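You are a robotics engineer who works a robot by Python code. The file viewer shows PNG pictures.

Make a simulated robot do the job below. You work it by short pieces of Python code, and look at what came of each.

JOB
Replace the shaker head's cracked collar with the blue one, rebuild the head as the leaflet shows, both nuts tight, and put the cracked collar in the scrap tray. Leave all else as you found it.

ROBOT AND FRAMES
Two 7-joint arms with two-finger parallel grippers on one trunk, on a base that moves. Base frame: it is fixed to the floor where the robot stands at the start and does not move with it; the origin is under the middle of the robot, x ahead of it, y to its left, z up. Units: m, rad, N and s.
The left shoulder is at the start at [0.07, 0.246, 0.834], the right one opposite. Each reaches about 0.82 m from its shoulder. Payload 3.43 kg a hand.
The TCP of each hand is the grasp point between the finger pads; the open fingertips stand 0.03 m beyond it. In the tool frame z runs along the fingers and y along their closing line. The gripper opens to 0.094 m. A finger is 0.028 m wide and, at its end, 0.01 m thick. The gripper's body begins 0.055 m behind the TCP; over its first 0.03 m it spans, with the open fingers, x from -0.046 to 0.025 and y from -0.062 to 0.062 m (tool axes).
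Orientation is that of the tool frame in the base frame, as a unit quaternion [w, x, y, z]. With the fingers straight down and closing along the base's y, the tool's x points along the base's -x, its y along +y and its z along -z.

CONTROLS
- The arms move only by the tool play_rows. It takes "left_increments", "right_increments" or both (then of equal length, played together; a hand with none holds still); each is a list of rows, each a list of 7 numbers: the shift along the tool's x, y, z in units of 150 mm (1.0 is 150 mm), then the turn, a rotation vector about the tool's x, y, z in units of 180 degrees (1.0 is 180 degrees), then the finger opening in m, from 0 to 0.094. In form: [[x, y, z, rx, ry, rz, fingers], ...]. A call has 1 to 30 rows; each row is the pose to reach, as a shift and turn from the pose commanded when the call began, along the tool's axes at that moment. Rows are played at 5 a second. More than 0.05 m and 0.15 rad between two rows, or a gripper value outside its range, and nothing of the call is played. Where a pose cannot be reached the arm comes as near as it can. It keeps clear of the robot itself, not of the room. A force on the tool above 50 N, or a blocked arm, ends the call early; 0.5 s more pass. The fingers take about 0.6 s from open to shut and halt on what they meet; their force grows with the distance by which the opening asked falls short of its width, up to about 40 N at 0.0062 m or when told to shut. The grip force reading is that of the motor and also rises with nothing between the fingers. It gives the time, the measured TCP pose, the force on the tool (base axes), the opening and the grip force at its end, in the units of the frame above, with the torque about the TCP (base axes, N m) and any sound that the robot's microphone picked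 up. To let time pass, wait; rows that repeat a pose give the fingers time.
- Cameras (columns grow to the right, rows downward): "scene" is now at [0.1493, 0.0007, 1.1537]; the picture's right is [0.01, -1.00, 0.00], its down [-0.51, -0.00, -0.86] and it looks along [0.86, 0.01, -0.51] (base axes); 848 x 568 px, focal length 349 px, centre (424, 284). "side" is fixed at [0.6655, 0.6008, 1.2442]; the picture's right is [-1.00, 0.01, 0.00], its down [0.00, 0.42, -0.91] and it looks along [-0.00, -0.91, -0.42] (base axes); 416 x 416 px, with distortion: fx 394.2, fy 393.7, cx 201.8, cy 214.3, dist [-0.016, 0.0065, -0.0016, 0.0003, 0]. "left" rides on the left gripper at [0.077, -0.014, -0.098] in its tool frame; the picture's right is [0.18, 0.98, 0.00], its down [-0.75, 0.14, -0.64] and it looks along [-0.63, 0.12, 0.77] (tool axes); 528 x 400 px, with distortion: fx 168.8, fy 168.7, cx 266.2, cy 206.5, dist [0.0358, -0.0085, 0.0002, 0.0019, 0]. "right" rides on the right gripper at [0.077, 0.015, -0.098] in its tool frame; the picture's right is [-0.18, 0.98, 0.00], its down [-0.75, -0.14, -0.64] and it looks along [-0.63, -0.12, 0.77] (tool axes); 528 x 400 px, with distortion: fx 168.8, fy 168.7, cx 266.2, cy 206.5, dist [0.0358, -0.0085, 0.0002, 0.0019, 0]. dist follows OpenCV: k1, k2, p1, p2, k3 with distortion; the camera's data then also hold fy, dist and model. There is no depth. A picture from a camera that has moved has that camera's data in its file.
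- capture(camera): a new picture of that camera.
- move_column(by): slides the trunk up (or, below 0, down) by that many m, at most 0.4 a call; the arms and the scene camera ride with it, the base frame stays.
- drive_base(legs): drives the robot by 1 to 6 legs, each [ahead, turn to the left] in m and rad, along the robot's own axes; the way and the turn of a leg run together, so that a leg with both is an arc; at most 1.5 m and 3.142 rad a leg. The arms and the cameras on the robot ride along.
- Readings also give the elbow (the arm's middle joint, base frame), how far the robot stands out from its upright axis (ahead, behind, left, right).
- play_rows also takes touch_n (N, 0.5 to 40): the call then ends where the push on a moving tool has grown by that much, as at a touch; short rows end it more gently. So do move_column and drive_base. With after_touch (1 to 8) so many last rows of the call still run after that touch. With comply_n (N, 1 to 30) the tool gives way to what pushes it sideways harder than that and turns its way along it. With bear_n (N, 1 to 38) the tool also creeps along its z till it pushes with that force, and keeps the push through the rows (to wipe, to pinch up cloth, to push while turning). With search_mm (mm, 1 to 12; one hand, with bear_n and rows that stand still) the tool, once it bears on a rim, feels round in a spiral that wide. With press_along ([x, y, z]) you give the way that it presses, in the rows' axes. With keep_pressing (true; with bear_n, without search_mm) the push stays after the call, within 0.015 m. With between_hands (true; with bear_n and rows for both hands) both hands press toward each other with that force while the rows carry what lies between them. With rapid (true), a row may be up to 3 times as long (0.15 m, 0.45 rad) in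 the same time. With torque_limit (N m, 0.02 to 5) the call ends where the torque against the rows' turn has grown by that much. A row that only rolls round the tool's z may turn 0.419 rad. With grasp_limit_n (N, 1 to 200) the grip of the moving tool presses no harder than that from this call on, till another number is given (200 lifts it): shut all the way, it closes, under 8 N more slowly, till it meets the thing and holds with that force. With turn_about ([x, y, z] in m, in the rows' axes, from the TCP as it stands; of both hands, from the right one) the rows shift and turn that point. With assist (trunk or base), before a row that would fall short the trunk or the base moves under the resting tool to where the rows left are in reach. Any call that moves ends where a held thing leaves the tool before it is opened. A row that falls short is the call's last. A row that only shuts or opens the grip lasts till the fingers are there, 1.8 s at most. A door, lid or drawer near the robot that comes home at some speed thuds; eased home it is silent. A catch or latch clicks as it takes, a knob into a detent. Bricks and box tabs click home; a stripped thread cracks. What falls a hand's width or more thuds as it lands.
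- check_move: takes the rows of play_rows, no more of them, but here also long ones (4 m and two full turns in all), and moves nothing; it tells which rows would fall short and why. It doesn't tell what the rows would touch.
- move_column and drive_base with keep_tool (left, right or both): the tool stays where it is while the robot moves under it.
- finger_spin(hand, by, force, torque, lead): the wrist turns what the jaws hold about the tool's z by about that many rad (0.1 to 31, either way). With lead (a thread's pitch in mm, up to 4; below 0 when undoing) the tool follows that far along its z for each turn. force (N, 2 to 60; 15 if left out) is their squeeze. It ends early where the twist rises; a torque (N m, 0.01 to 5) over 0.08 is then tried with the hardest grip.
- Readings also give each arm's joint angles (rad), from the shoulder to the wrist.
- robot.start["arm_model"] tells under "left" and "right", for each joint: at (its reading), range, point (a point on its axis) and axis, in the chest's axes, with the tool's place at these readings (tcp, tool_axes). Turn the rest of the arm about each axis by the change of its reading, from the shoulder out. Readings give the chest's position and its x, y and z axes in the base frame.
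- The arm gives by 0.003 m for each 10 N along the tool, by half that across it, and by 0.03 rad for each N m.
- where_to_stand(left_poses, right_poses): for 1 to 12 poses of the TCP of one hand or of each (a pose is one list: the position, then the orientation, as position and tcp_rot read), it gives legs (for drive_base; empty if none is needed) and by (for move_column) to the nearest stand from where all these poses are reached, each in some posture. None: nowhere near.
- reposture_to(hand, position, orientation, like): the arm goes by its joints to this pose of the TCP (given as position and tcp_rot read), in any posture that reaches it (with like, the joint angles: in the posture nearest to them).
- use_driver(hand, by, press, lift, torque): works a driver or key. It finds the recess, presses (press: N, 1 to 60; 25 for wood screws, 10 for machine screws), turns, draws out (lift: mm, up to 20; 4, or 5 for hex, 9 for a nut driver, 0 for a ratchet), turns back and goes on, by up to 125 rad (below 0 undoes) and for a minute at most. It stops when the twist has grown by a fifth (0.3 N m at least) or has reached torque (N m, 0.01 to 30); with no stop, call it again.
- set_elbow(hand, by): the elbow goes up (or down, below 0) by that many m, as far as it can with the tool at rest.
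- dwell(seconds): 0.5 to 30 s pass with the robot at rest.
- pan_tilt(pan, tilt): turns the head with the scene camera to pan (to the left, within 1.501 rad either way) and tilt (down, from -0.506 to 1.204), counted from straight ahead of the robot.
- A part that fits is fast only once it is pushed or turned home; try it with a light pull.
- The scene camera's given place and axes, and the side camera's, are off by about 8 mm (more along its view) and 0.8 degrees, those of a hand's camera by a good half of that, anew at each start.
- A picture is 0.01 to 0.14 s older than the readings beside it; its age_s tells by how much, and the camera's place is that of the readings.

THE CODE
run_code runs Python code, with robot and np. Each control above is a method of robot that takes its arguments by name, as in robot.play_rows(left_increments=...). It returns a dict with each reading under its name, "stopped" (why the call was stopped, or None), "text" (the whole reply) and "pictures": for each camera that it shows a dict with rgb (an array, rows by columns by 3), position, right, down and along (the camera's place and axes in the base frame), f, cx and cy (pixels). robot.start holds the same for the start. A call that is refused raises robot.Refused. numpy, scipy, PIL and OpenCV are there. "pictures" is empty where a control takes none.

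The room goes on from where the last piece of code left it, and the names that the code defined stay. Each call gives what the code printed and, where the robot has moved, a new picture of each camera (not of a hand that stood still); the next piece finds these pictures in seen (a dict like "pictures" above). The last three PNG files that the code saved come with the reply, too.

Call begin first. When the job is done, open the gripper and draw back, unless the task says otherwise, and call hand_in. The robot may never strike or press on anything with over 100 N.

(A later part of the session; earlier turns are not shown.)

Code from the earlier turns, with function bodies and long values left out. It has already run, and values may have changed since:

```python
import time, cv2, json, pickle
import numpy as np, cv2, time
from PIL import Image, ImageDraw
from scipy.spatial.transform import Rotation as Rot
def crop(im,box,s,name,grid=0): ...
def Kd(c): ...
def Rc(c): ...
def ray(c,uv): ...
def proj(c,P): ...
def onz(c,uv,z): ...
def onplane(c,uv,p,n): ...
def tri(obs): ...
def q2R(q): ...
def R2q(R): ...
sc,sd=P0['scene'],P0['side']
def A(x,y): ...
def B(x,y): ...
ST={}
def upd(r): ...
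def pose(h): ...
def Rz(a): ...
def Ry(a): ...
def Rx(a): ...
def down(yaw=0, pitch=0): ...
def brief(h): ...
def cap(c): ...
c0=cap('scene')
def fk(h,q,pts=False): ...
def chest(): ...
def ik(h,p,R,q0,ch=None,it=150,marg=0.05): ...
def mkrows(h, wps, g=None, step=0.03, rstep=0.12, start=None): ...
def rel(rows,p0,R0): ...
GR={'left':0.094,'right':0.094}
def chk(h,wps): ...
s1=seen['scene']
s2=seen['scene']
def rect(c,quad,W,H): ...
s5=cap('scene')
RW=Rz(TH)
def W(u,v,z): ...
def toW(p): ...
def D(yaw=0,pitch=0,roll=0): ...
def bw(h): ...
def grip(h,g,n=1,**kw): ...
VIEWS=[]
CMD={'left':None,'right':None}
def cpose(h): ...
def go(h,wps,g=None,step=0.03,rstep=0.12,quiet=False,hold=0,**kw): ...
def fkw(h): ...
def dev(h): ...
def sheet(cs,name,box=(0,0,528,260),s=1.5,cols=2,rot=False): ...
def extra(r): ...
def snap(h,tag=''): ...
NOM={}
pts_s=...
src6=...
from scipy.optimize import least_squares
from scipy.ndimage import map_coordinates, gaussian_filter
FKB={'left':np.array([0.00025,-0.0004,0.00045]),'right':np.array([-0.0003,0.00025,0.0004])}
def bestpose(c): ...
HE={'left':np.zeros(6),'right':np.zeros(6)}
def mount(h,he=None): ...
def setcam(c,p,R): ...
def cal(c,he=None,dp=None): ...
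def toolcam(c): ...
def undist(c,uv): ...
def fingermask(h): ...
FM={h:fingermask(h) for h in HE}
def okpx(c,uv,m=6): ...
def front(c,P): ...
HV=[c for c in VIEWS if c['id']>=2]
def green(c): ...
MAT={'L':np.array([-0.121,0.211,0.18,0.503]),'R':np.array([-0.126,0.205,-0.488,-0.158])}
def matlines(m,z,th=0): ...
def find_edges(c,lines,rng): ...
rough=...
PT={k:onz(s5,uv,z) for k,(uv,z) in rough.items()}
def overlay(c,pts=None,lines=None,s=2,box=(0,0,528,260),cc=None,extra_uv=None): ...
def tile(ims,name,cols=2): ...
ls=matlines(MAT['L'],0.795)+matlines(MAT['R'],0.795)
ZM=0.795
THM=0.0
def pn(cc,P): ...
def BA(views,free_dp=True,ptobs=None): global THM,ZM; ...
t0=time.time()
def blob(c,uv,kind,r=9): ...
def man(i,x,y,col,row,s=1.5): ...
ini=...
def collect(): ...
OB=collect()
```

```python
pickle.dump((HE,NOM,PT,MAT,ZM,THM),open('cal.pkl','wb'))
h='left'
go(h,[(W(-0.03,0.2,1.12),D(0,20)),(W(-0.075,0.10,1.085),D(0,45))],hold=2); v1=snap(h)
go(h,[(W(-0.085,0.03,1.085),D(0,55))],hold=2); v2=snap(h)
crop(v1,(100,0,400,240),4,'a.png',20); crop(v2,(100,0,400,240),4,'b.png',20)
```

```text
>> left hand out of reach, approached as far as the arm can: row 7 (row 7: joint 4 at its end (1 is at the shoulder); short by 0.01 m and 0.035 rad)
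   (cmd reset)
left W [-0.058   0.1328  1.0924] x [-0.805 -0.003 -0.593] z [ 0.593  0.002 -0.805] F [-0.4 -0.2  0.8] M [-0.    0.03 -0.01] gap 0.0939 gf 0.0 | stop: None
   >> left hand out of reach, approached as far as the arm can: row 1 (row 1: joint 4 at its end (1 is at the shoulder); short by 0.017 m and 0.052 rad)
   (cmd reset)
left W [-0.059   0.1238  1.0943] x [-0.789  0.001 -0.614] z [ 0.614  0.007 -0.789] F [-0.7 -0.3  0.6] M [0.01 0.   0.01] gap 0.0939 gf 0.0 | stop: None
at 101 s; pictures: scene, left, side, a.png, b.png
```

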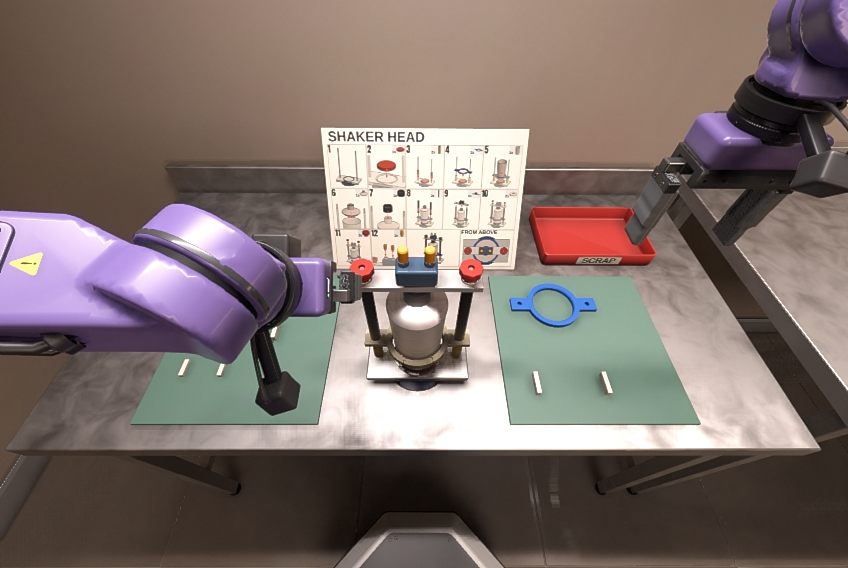

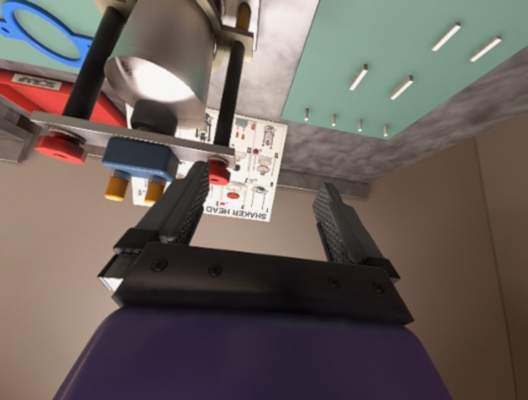

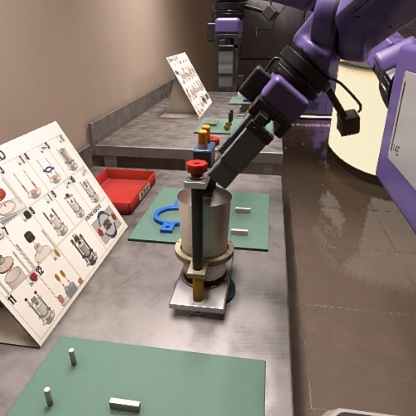

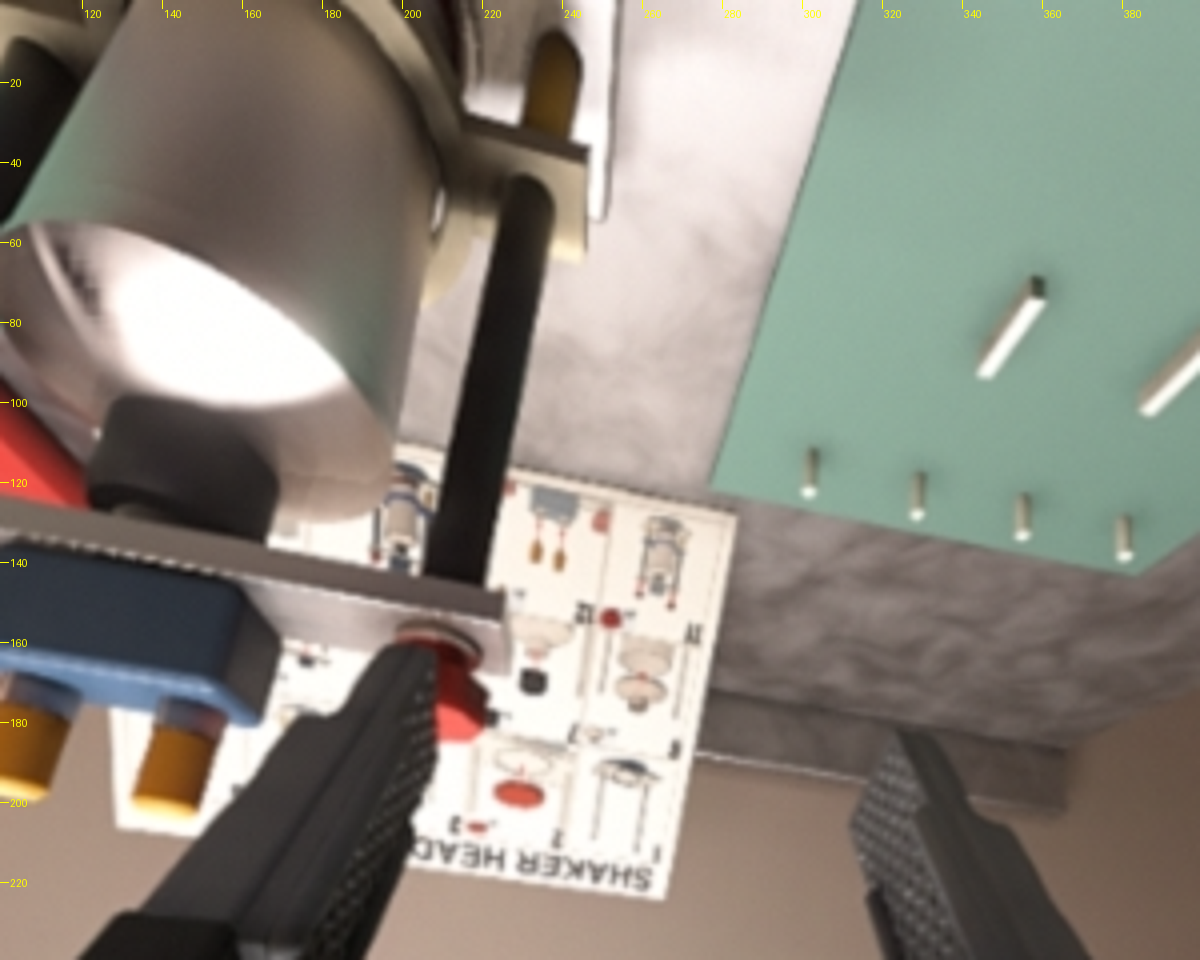

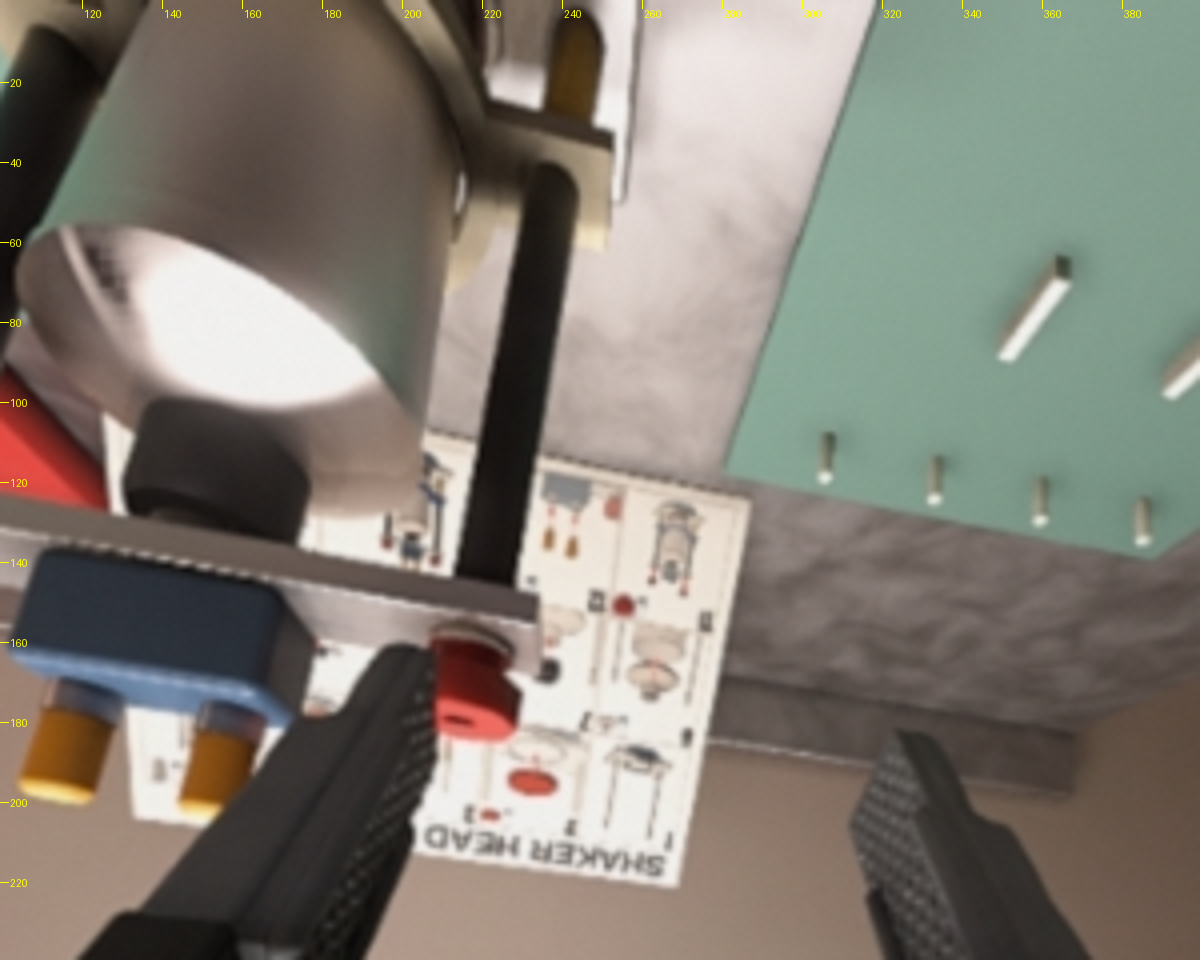

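```python
src7 = r'''
class Halt(Exception): pass
def go(h,wps,g=None,step=0.03,rstep=0.12,quiet=False,hold=0,ok_stop=False,check=True,**kw):
    if isinstance(wps,tuple): wps=[wps]
    p0,R0=cpose(h)
    rows=mkrows(h,wps,g,step,rstep,start=(p0,R0))
    if check:
        cr_=mkrows(h,wps,g,0.04,0.14,start=(p0,R0))
        if len(cr_)>30: cr_=mkrows(h,wps,g,0.1,0.4,start=(p0,R0))
        if len(cr_)>30: cr_=cr_[::-int(np.ceil(len(cr_)/30))][::-1]
        t=robot.check_move(**{h+'_increments':rel(cr_,p0,R0)})['text']
        if 'short' in t and 'no row' not in t.lower(): raise Halt(t)
    rows+= [rows[-1]]*hold
    while rows:
        ch,rows=rows[:30],rows[30:]
        r=upd(robot.play_rows(**{h+'_increments':rel(ch,p0,R0)},**kw)); GR[h]=ch[-1][2]
        extra(r)
        p0,R0=ch[-1][0],ch[-1][1]; CMD[h]=(p0,R0)
        bad=r['stopped'] or 'out of reach' in r['text']
        if bad or 'bear_n' in kw or 'comply_n' in kw or np.linalg.norm(pose(h)[0]-p0)>0.008:
            CMD[h]=None
            if bad and not ok_stop: bw(h); raise Halt(str(r['stopped']))
            break
    if not quiet: bw(h); dev(h)
    return r
'''
open('h7.py','w').write(src7); exec(src7)
print(chk('left',[(W(-0.03,0.2,1.13),D(0,20))]))
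print('----'); print(chk('left',[(W(-0.2,0.1,1.1),D(0,60))]))
go('left',[(W(-0.03,0.2,1.13),D(0,20)),(W(0,0.3,1.2),D(0,0))],check=False)
def fitcam(c,obs,prior=True,sig=(0.008,0.014)):
    def mk(x): return setcam(c,c['position']+Rc(c)@x[:3],Rc(c)@Rot.from_rotvec(x[3:]).as_matrix())
    P=np.array([o[0] for o in obs]);U=np.array([o[1] for o in obs])
    s=least_squares(lambda x:np.r_[(proj(mk(x),P)-U).ravel()/0.4,x[:3]/sig[0],x[3:]/sig[1]],np.zeros(6),loss='soft_l1')
    print('x',s.x*1000,'res',np.abs(s.fun[:-6]*0.4).reshape(-1,2).max(1).round(1)); return mk(s.x),s.x
ML=matlines(MAT['L'],ZM,THM); MR=matlines(MAT['R'],ZM,THM)
PTS=dict(PT); PTS.update({'mL2':ML[0][0],'mL3':ML[1][0],'mL4':ML[2][0],'mL1':ML[3][0],'mR2':MR[0][0],'mR3':MR[1][0],'mR4':MR[2][0],'mR1':MR[3][0]})
ob=[(PTS[k],uv) for k,uv in pts_s.items()]+[(PT[k],uv) for k,(uv,z) in rough.items()]
s5c,xs=fitcam(s5,ob)
def applyx(c,x): return setcam(c,c['position']+Rc(c)@x[:3],Rc(c)@Rot.from_rotvec(x[3:]).as_matrix())
def autofit(c,x,tol=4):
    cc=applyx(c,x); ob=[]
    for k in PT:
        uv=proj(cc,PT[k])[0]; dist=((PT[k]-cc['position'])@cc['along']); sz={'p':0.008,'b':0.028,'h':0.009,'n':0.009}[k[0]]
        b=blob(c,uv,{'p':'bright','b':'bright','h':'bluehole','n':'nuthole'}[k[0]],int(max(6,sz*c['f']/dist*1.3+2)))
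        if b is not None and np.linalg.norm(b-uv)<tol: ob.append((PT[k],b))
    print(len(ob),end=' '); return fitcam(c,ob)
for c in (s5,s2,s1,sc,c0): autofit(c,xs)
I=overlay(sd,list(PTS.values()),None,2.5,(0,100,416,416),cc=sd); I.save('a.png')
crop(sd,(0,100,300,416),3.5,'b.png',20)
```

```text
every row is in reach
----
left hand would fall short: row 1, 2 (row 1: joint 4 at its end (1 is at the shoulder); short by 0.071 m and 0.192 rad; the last pose is in reach with the trunk moved by -0.15 m; with assist the robot looks for a place from which the rows are in reach)
left W [-0.0017  0.3004  1.2022] x [-1.     0.002  0.006] z [-0.006 -0.002 -1.   ] F [-0.9 -0.2  0.2] M [-0.03 -0.02  0.02] gap 0.0939 gf 0.0 | stop: None
    meas-cmd mm [-1.7  0.4  2.2] mrad [-2.5  5.8 -2.1]  fk-cmd [-0.2 -1.   3.6] q [ 2.7   0.96  0.9   1.71 -0.11 -2.3   1.45] elb [-0.28  0.46  1.29] chest z 1.1348
x [  2.0014   1.3502  17.9418  -0.6322   1.8483 -11.733 ] res [2.4 0.7 0.5 0.2 0.1 0.8 1.5 0.5 0.7 0.8 0.5 0.5 0.3 0.2 0.4 0.5 1.  0.2 0.5 0.3 0.1 0.3]
14 x [  0.258   -1.3369  19.4088  -5.443    4.799  -10.9799] res [0.2 0.2 0.3 0.3 0.2 0.1 0.5 0.4 0.1 0.2 0.1 0.1 0.1 0.2]
14 x [ -0.7045  -1.0548  19.2472  -5.6053   5.1289 -11.212 ] res [0.2 0.2 0.1 0.1 0.1 0.3 0.7 0.6 0.1 0.2 0.1 0.  0.1 0.3]
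14 x [ -0.084   -1.667   19.0421  -5.1042   4.8617 -10.806 ] res [0.2 0.2 0.3 0.3 0.2 0.2 0.5 0.5 0.1 0.2 0.1 0.1 0.3 0.2]
12 x [  0.5265   1.1234  19.3078  -1.4897   3.9886 -11.7167] res [0.2 0.1 0.2 0.2 0.1 0.1 0.3 0.3 0.1 0.1 0.3 0. ]
12 x [  0.1406   0.7827  18.8532  -2.1834   3.9824 -11.7747] res [0.2 0.2 0.3 0.2 0.1 0.1 0.3 0.4 0.1 0.3 0.2 0.1]
at 104 s; pictures: scene, left, side, a.png, b.png
```

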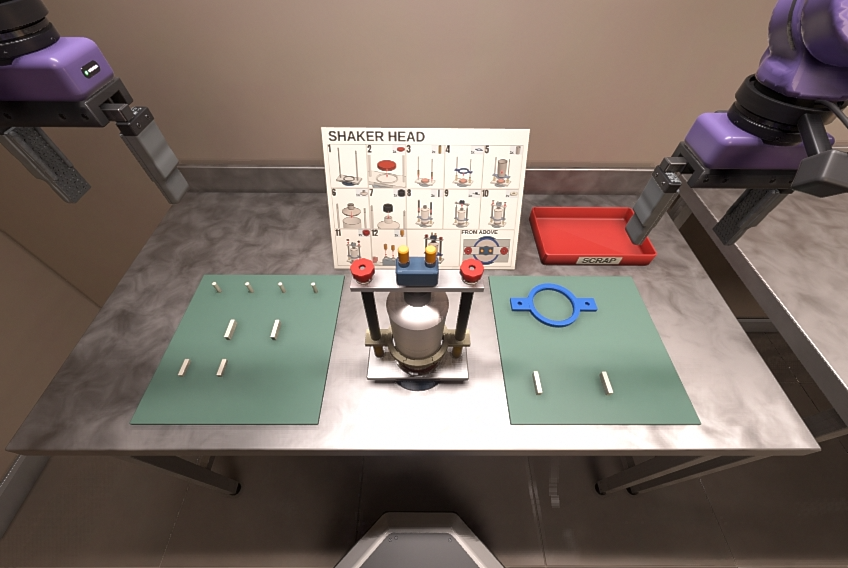

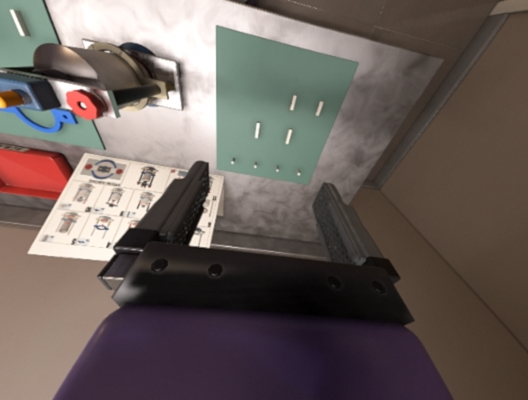

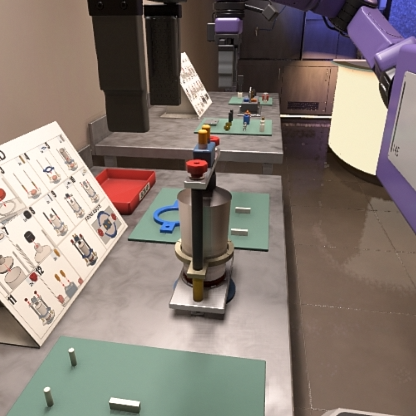

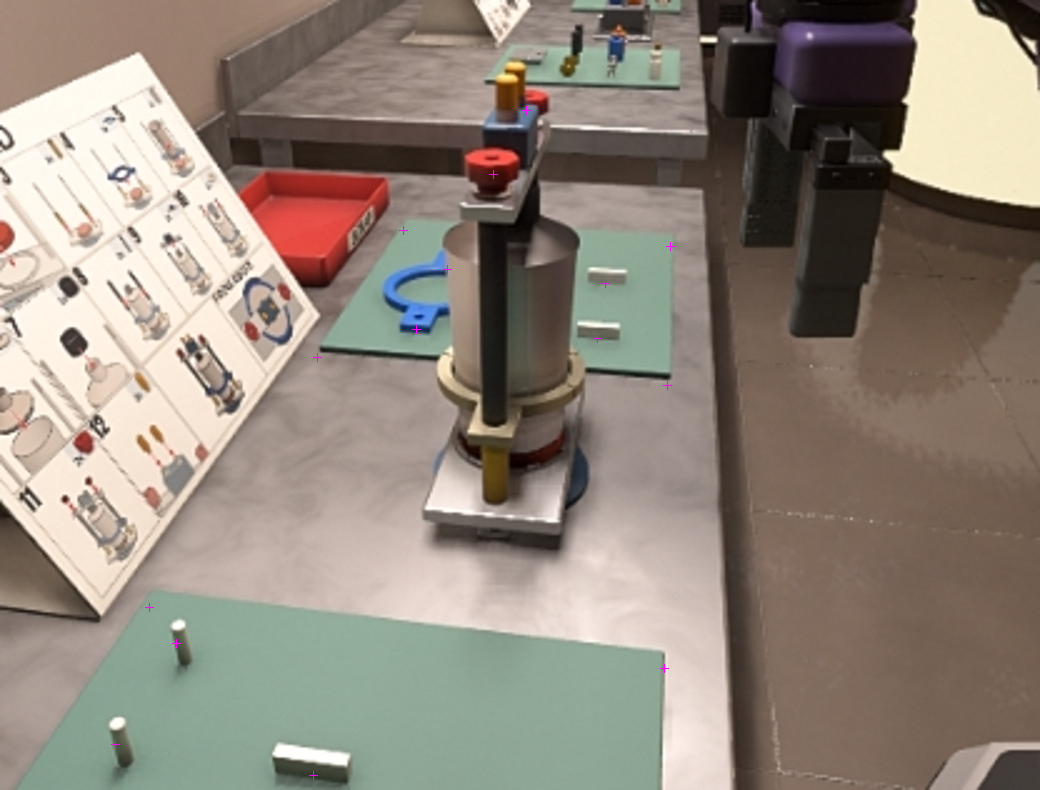

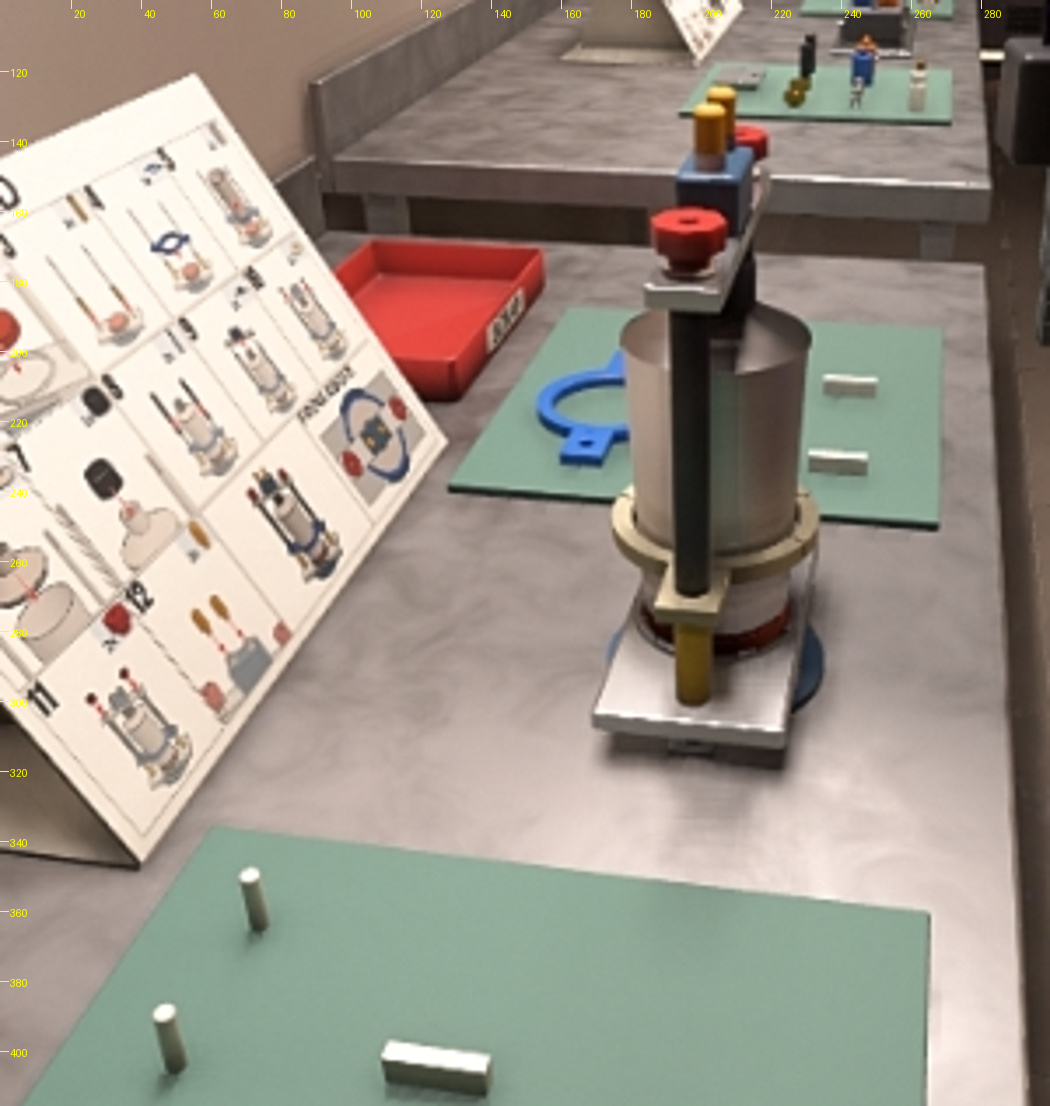

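```python
def Bq(x,y): return (x/3.5-.5,100+y/3.5-.5)
ob=[(PT['peg1'],Bq(250,875)),(PT['peg2'],Bq(165,1012)),(PT['bar1'],Bq(438,1050)),(PT['nutL'],Bq(689,220)),(PT['hole1'],Bq(586,442)),(PT['bar5'],Bq(838,456)),(PT['bar6'],Bq(851,380)),(PTS['mL3'],Bq(211,826)),(PTS['mL2'],Bq(930,912)),(PTS['mR4'],Bq(449,487)),(PTS['mR1'],Bq(938,522)),(PTS['mR2'],Bq(943,327)),(PTS['mR3'],Bq(571,308))]
sdc,xside=fitcam(sd,ob)
scc,_=autofit(sc,xs); c0c,_=autofit(c0,xs); s5c,xs=autofit(s5,xs)
# shaker frame
CEN=(PT['nutL']+PT['nutR'])/2; print(toW(CEN))
def C0(x,y): return (340+x/4-.5,190+y/4-.5)
nU=RW[:,0]
def onu(c,uv,u): return toW(onplane(c,uv,W(u,0,0),nU))
for n,x,y,u in [('pinL top',337,173,0),('pinL l',320,205,0),('pinL r',355,205,0),('pinR l',416,208,0),('pinR r',452,208,0),('sock top',337,231,-0.005),('blk TL',304,262,-0.012),('blk TR',464,268,-0.012),('blk B',380,339,-0.013),('bridge TL',133,337,-0.014),('bridge BL',133,356,-0.014),('bridge TR',636,359,-0.014),('bridge BR',636,382,-0.014),('nut l',148,268,0),('nut r',232,268,0),('nut bot',190,302,-0.012),('wash l',158,318,0),('wash r',222,318,0),('wash front top',190,323,-0.011),('cap l',328,410,0),('cap r',433,410,0),('cap bot',380,458,-0.018),('cap top',380,381,-0.015),('rim l',257,492,0),('rim r',504,492,0),('rim front',380,535,-0.043),('tin l',268,720,0),('tin r',483,720,0),('tinb l',279,850,0),('tinb r',468,850,0),('slv l',170,370,0),('slv r',212,370,0),('slv bot',197,712,-0.007),('ear T',146,721,-0.014),('ear B',146,741,-0.014),('ring front T',370,793,-0.05),('ring front B',370,818,-0.05),('spacer bot',200,848,-0.007),('pad top',372,895,-0.033)]:
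    print(n,onu(c0c,C0(x,y),u+0.0013))
cc=cal(VIEWS[31]); crop(VIEWS[31],(160,20,385,180),5,'a.png',20)
crop(VIEWS[18],(240,50,450,160),5,'b.png',20)
```

```text
x [ 5.2816  6.5314 -1.6474 -5.8447 -7.8549  1.875 ] res [0.1 0.2 1.8 0.2 0.6 0.4 0.2 0.4 0.3 1.  0.3 0.6 0.5]
12 x [  0.5265   1.1234  19.3078  -1.4897   3.9886 -11.7167] res [0.2 0.1 0.2 0.2 0.1 0.1 0.3 0.3 0.1 0.1 0.3 0. ]
12 x [  0.1406   0.7827  18.8532  -2.1834   3.9824 -11.7747] res [0.2 0.2 0.3 0.2 0.1 0.1 0.3 0.4 0.1 0.3 0.2 0.1]
14 x [  0.258   -1.3369  19.4088  -5.443    4.799  -10.9799] res [0.2 0.2 0.3 0.3 0.2 0.1 0.5 0.4 0.1 0.2 0.1 0.1 0.1 0.2]
[0.0013 0.0008 1.0597]
pinL top [0.0013 0.0185 1.0935]
pinL l [0.0013 0.0245 1.0819]
pinL r [0.0013 0.0119 1.0824]
pinR l [ 0.0013 -0.0098  1.0822]
pinR r [ 0.0013 -0.0224  1.0827]
sock top [-0.0037  0.0174  1.0738]
blk TL [-0.0107  0.0279  1.0637]
blk TR [-0.0107 -0.0282  1.0643]
blk B [-0.0117  0.0003  1.0374]
bridge TL [-0.0127  0.0905  1.0332]
bridge BL [-0.0127  0.0908  1.026 ]
bridge TR [-0.0127 -0.0885  1.0357]
bridge BR [-0.0127 -0.0891  1.0275]
nut l [0.0013 0.0884 1.0558]
nut r [0.0013 0.0568 1.0574]
nut bot [-0.0107  0.0695  1.047 ]
wash l [0.0013 0.0851 1.037 ]
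wash r [0.0013 0.0607 1.0384]
wash front top [-0.0097  0.0699  1.0389]
cap l [0.0013 0.0208 1.0053]
cap r [ 0.0013 -0.0182  1.0079]
cap bot [-0.0167 -0.0013  0.9946]
cap top [-0.0137 -0.0003  1.0225]
rim l [0.0013 0.0479 0.9705]
rim r [ 0.0013 -0.0455  0.9777]
rim front [-0.0417 -0.0051  0.9757]
tin l [0.0013 0.0439 0.8722]
tin r [ 0.0013 -0.0419  0.8816]
tinb l [0.0013 0.0394 0.8115]
tinb r [ 0.0013 -0.0385  0.8216]
slv l [0.0013 0.081  1.0171]
slv r [0.0013 0.0648 1.0181]
slv bot [-0.0057  0.0713  0.877 ]
ear T [-0.0127  0.0903  0.875 ]
ear B [-0.0127  0.0906  0.8659]
ring front T [-0.0487 -0.0045  0.8773]
ring front B [-0.0487 -0.0047  0.8668]
spacer bot [-0.0057  0.0712  0.8134]
pad top [-0.0317 -0.004   0.8205]
at 104 s; pictures: a.png, b.png
```

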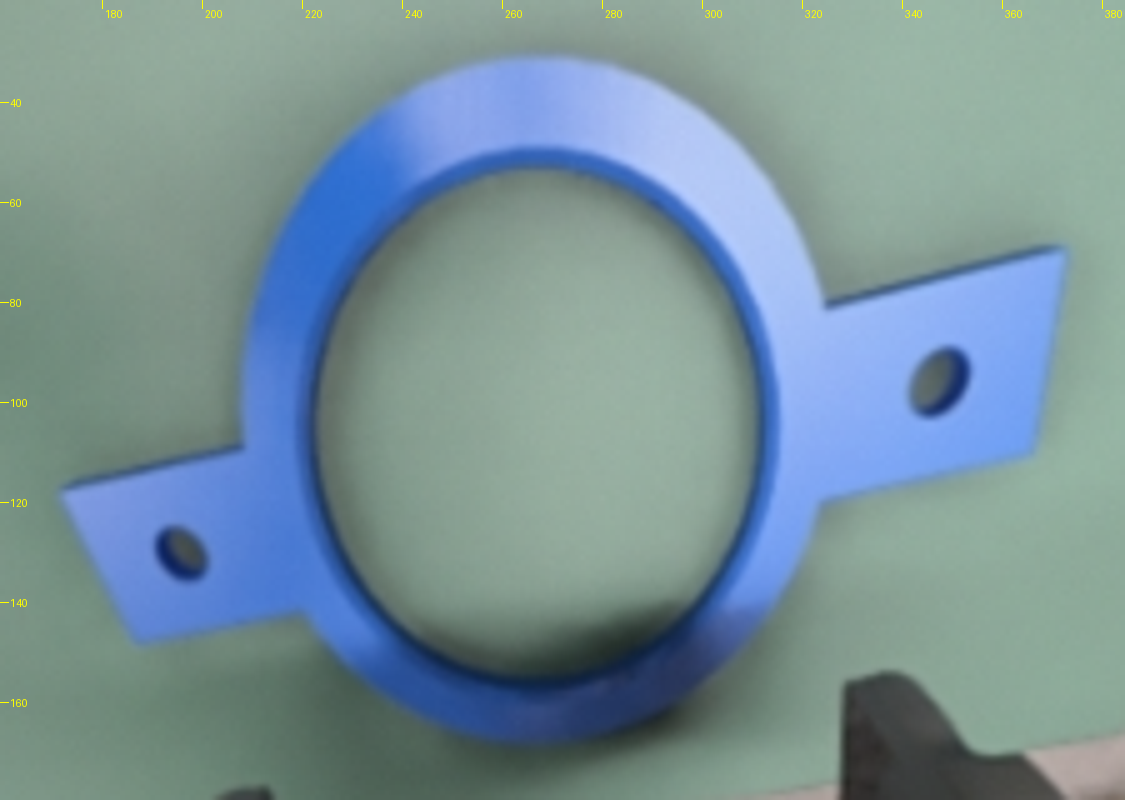

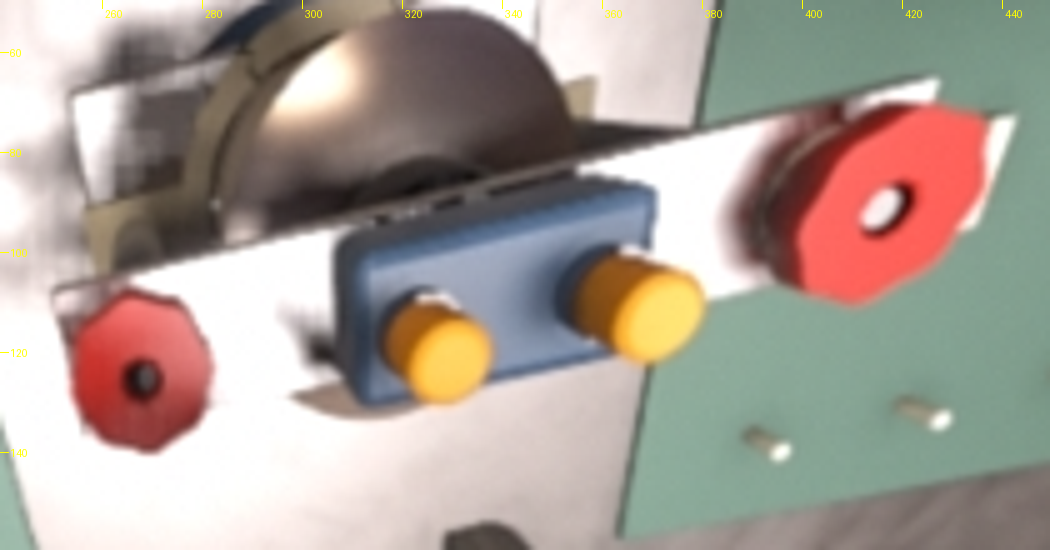

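```python
cc=cal(VIEWS[31])
def Q(x,y): return (160+x/5-.5,20+y/5-.5)
for n,x,y in [('out top',540,55),('in top',540,147),('in bot',540,690),('out bot',540,746),('earR1',1066,249),('earR2',1035,455),('earL1',60,491),('earL2',137,646),('hR l',909,390),('hR r',971,374),('hR t',948,346),('hR b',930,418),('hL t',175,525),('hL b',190,581),('in l',296,420),('in r',780,420)]:
    print(n,toW(onz(cc,Q(x,y),0.799)))
p,R=np.array(robot.start['right_position']),q2R(robot.start['right_tcp_rot'])
def box(lo,hi):
    x0,y0,z0=lo;x1,y1,z1=hi
    a=[(x0,y0),(x1,y0),(x1,y1),(x0,y1),(x0,y0)]
    return [[(x,y,z) for x,y in a] for z in(z0,z1)]+[[(x,y,z0),(x,y,z1)] for x,y in a[:4]]
def T(p,R,L): return [[p+R@np.array(q) for q in l] for l in L]
FING=lambda g:box((-.014,g/2,0.008),(.014,g/2+.01,0.03))+box((-.014,-g/2-.01,0.008),(.014,-g/2,0.03))+box((-.016,g/2,-0.045),(.016,g/2+.02,0.008))+box((-.016,-g/2-.02,-0.045),(.016,-g/2,0.008))
overlay(c0c,None,T(p,R,FING(0.094)),3.5,(540,170,848,440),cc=c0c).save('a.png')
p,R=np.array(robot.start['left_position']),q2R(robot.start['left_tcp_rot'])
overlay(sdc,None,T(p,R,FING(0.094)),5,(280,60,416,250),cc=sdc).save('b.png')
tile([overlay(VIEWS[i],None,FING(0.094),3,(100,130,450,280),cc=toolcam(VIEWS[i])) for i in(12,24)],'c.png',1)
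```

```text
out top [ 0.0751 -0.2759  0.799 ]
in top [ 0.0845 -0.2776  0.799 ]
in bot [ 0.1691 -0.2934  0.799 ]
out bot [ 0.1824 -0.2959  0.799 ]
earR1 [ 0.1131 -0.197   0.799 ]
earR2 [ 0.1427 -0.1963  0.799 ]
earL1 [ 0.1137 -0.3756  0.799 ]
earL2 [ 0.1436 -0.3759  0.799 ]
hR l [ 0.1277 -0.2196  0.799 ]
hR r [ 0.1275 -0.2094  0.799 ]
hR t [ 0.1225 -0.2138  0.799 ]
hR b [ 0.1328 -0.2155  0.799 ]
hL t [ 0.1231 -0.357   0.799 ]
hL b [ 0.1333 -0.3589  0.799 ]
in l [ 0.1109 -0.3274  0.799 ]
in r [ 0.1277 -0.2417  0.799 ]
at 104 s; pictures: a.png, b.png, c.png
```

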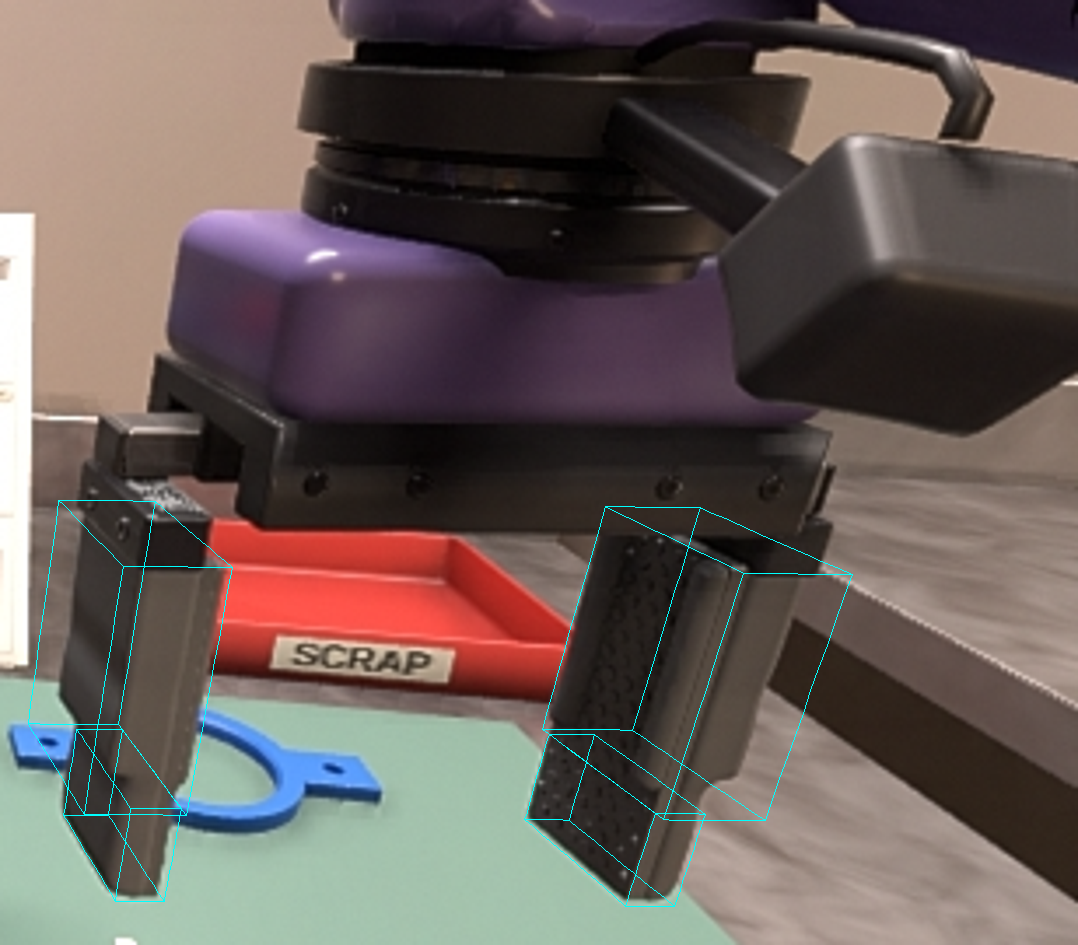

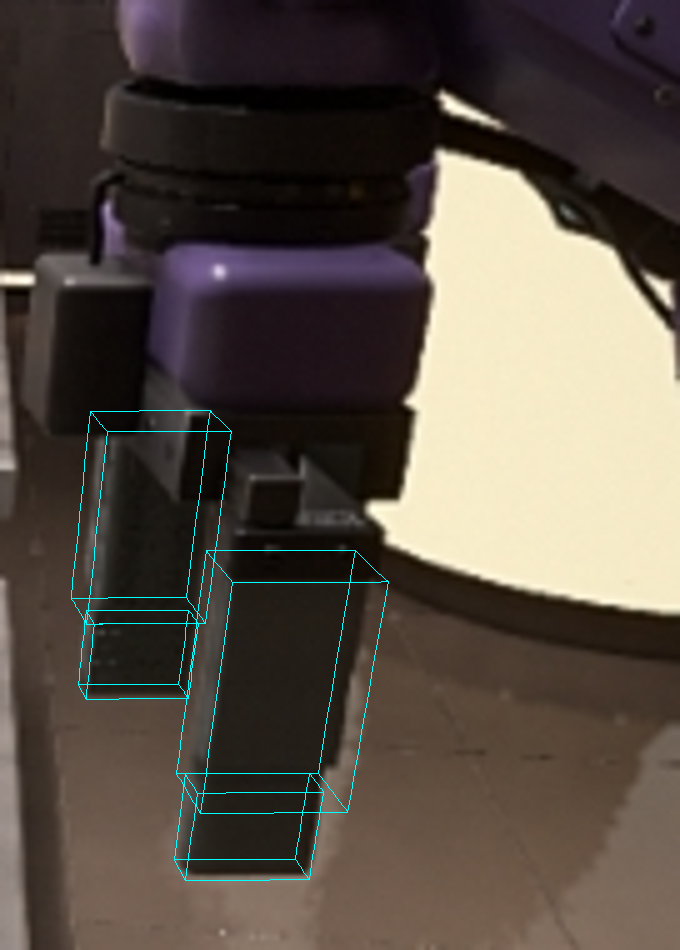

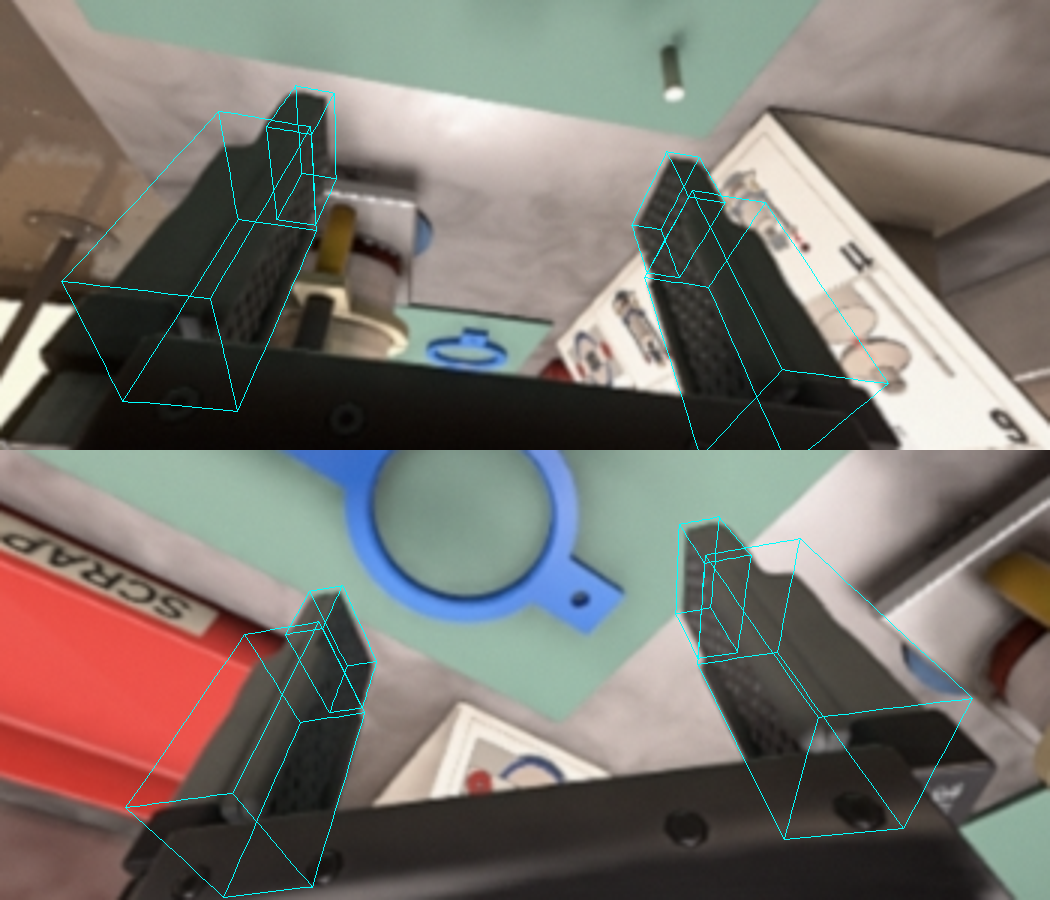

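```python
src8 = r'''
def now(h):
    p,R=pose(h); pf,Rf=fkw(h)
    return (p+pf-FKB[h])/2, Rot.from_matrix([R,Rf]).mean().as_matrix()
def nudge(h,dp,dR=None,hold=2,**kw):
    p,R=cpose(h); return go(h,(p+np.array(dp),R if dR is None else dR@R),hold=hold,quiet=True,check=False,**kw)
def precise(h,p,R,tol=0.0006,n=3,rtol=0.004,g=None,**kw):
    go(h,(p,R),g=g,hold=2,quiet=True,**kw)
    for i in range(n+1):
        c=snap(h); c['bp']=bestpose(c); pm,Rm=c['bp']; e=p-pm; er=Rot.from_matrix(R@Rm.T).as_rotvec()
        if i==n or (np.abs(RW.T@e).max()<tol and np.abs(er).max()<rtol): break
        nudge(h,e*0.8,Rot.from_rotvec(er*0.7).as_matrix())
    print(h,'at',toW(pm),'err mm',(RW.T@-e*1000).round(1),'mrad',(RW.T@-er*1000).round(1),'F',(RW.T@np.array(ST[h+'_ft_force'])).round(1))
    return c
def circ(p,r,R=np.eye(3),n=32): return [np.array(p)+R@np.array([r*np.cos(a),r*np.sin(a),0]) for a in np.linspace(0,2*np.pi,n)]
def atz(p,z): return np.array([p[0],p[1],z])
def around(c,P,w=60,hh=None):
    hh=hh or w; u,v=proj(cal(c),P)[0]; return (int(u-w),int(v-hh),int(u+w),int(v+hh))
'''
open('h8.py','w').write(src8); exec(src8)
RL,RR=PT['nutL'].copy(),PT['nutR'].copy()
h='right'
go(h,(atz(RR,1.18),D(0,0)),g=0.044)
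c=precise(h,atz(RR,1.105),D(0,0))
overlay(c,[RR],[circ(RR,0.0155),circ(RR,0.0045)],7,around(c,RR,70)).save('a.png')
```

```text
right W [ 0.0002 -0.069   1.1765] x [-1.  0. -0.] z [ 0.    -0.002 -1.   ] F [-0.1  0.1  0.2] M [-0.02 -0.    0.02] gap 0.0438 gf 0.0 | stop: None
    meas-cmd mm [-1.5  1.8 -3.5] mrad [-2.  -0.2 -0.1]  fk-cmd [-1.3  1.3 -3.6] q [ 2.54  0.38  1.07  1.61 -0.1  -1.87  1.57] elb [-0.21 -0.33  1.36] chest z 1.1328
right at [ 0.0023 -0.0707  1.1047] err mm [ 0.6  0.1 -0.3] mrad [-1.6  0.9  0. ] F [ 0.9 -1.2  0.4]
at 108 s; pictures: scene, right, side, a.png
```

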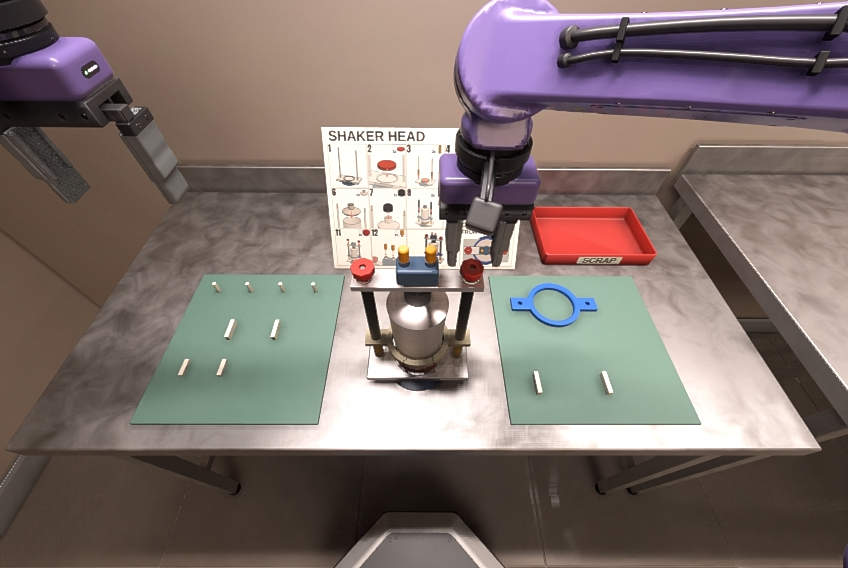

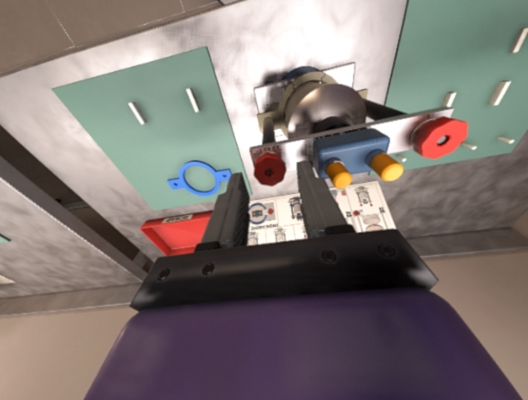

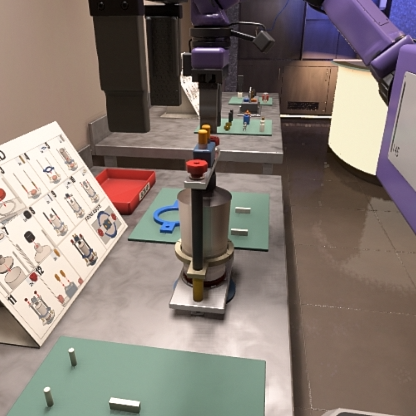

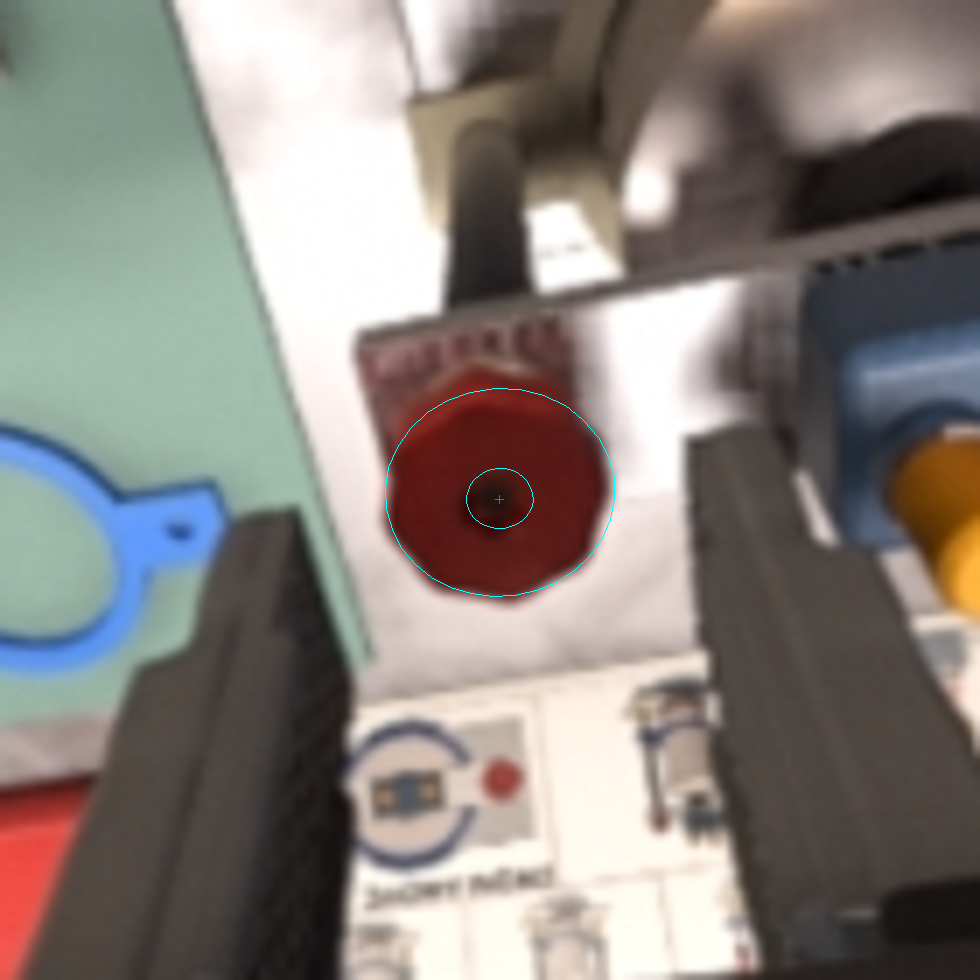

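```python
src9 = r'''
def warp(cc,P):
    K,d=Kd(cc); sh=P.shape[:2]; q=(P.reshape(-1,3)-cc['position'])@Rc(cc)
    x=q[:,0]/q[:,2];y=q[:,1]/q[:,2];r2=x*x+y*y;f=1+d[0]*r2+d[1]*r2*r2
    xd=x*f+2*d[2]*x*y+d[3]*(r2+2*x*x);yd=y*f+d[2]*(r2+2*y*y)+2*d[3]*x*y
    mx=(K[0,0]*xd+K[0,2]).reshape(sh).astype('f4');my=(K[1,1]*yd+K[1,2]).reshape(sh).astype('f4')
    bad=((q[:,2]<0.01)|(r2>5)).reshape(sh); mx[bad]=-10
    return cv2.remap(cc['rgb'],mx,my,cv2.INTER_CUBIC)
def top(c,P,half=0.025,px=500,radii=(),gam=0.75,cc=None,ax=None,label=''):
    # view from above in W: up = +u, left = +v ; ticks every 5 mm
    cc=cc or cal(c); s=np.linspace(half,-half,px); eu,ev=ax if ax else (RW[:,0],RW[:,1])
    G=np.array(P)+s[:,None,None]*eu+s[None,:,None]*ev
    im=warp(cc,G); im=(255*(im/255.)**gam).astype(np.uint8); I=Image.fromarray(im); d=ImageDraw.Draw(I); m=(px-1)/2; k=m/half
    for r in radii: d.ellipse([m-r*k,m-r*k,m+r*k,m+r*k],outline=(0,255,255))
    for t in np.arange(-int(half/0.005),int(half/0.005)+1)*0.005:
        d.line([(m+t*k,m-3),(m+t*k,m+3)],fill=(255,255,0)); d.line([(m-3,m+t*k),(m+3,m+t*k)],fill=(255,255,0))
    d.text((3,3),f"{c.get('id','')} {label}",fill=(0,255,0))
    return I
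def elev(c,P,half=0.025,px=500,gam=0.75,cc=None,label=''):
    cc=cc or cal(c); n=cc['position']-P; n[2]=0; n/=np.linalg.norm(n)
    return top(c,P,half,px,(),gam,cc,(np.array([0,0,1.]),np.cross(n,[0,0,1.])),label)
'''
open('h9.py','w').write(src9); exec(src9)
cR=VIEWS[-1]
tile([top(v,atz(P,1.0612),0.022,400,(0.004,0.016)) for P,vs in((RR,(cR,VIEWS[18],VIEWS[19],VIEWS[20],VIEWS[3])),(RL,(cR,VIEWS[18],VIEWS[19],VIEWS[2],VIEWS[3],v2))) for v in vs],'a.png',4)
```

```text
at 108 s; pictures: a.png
```

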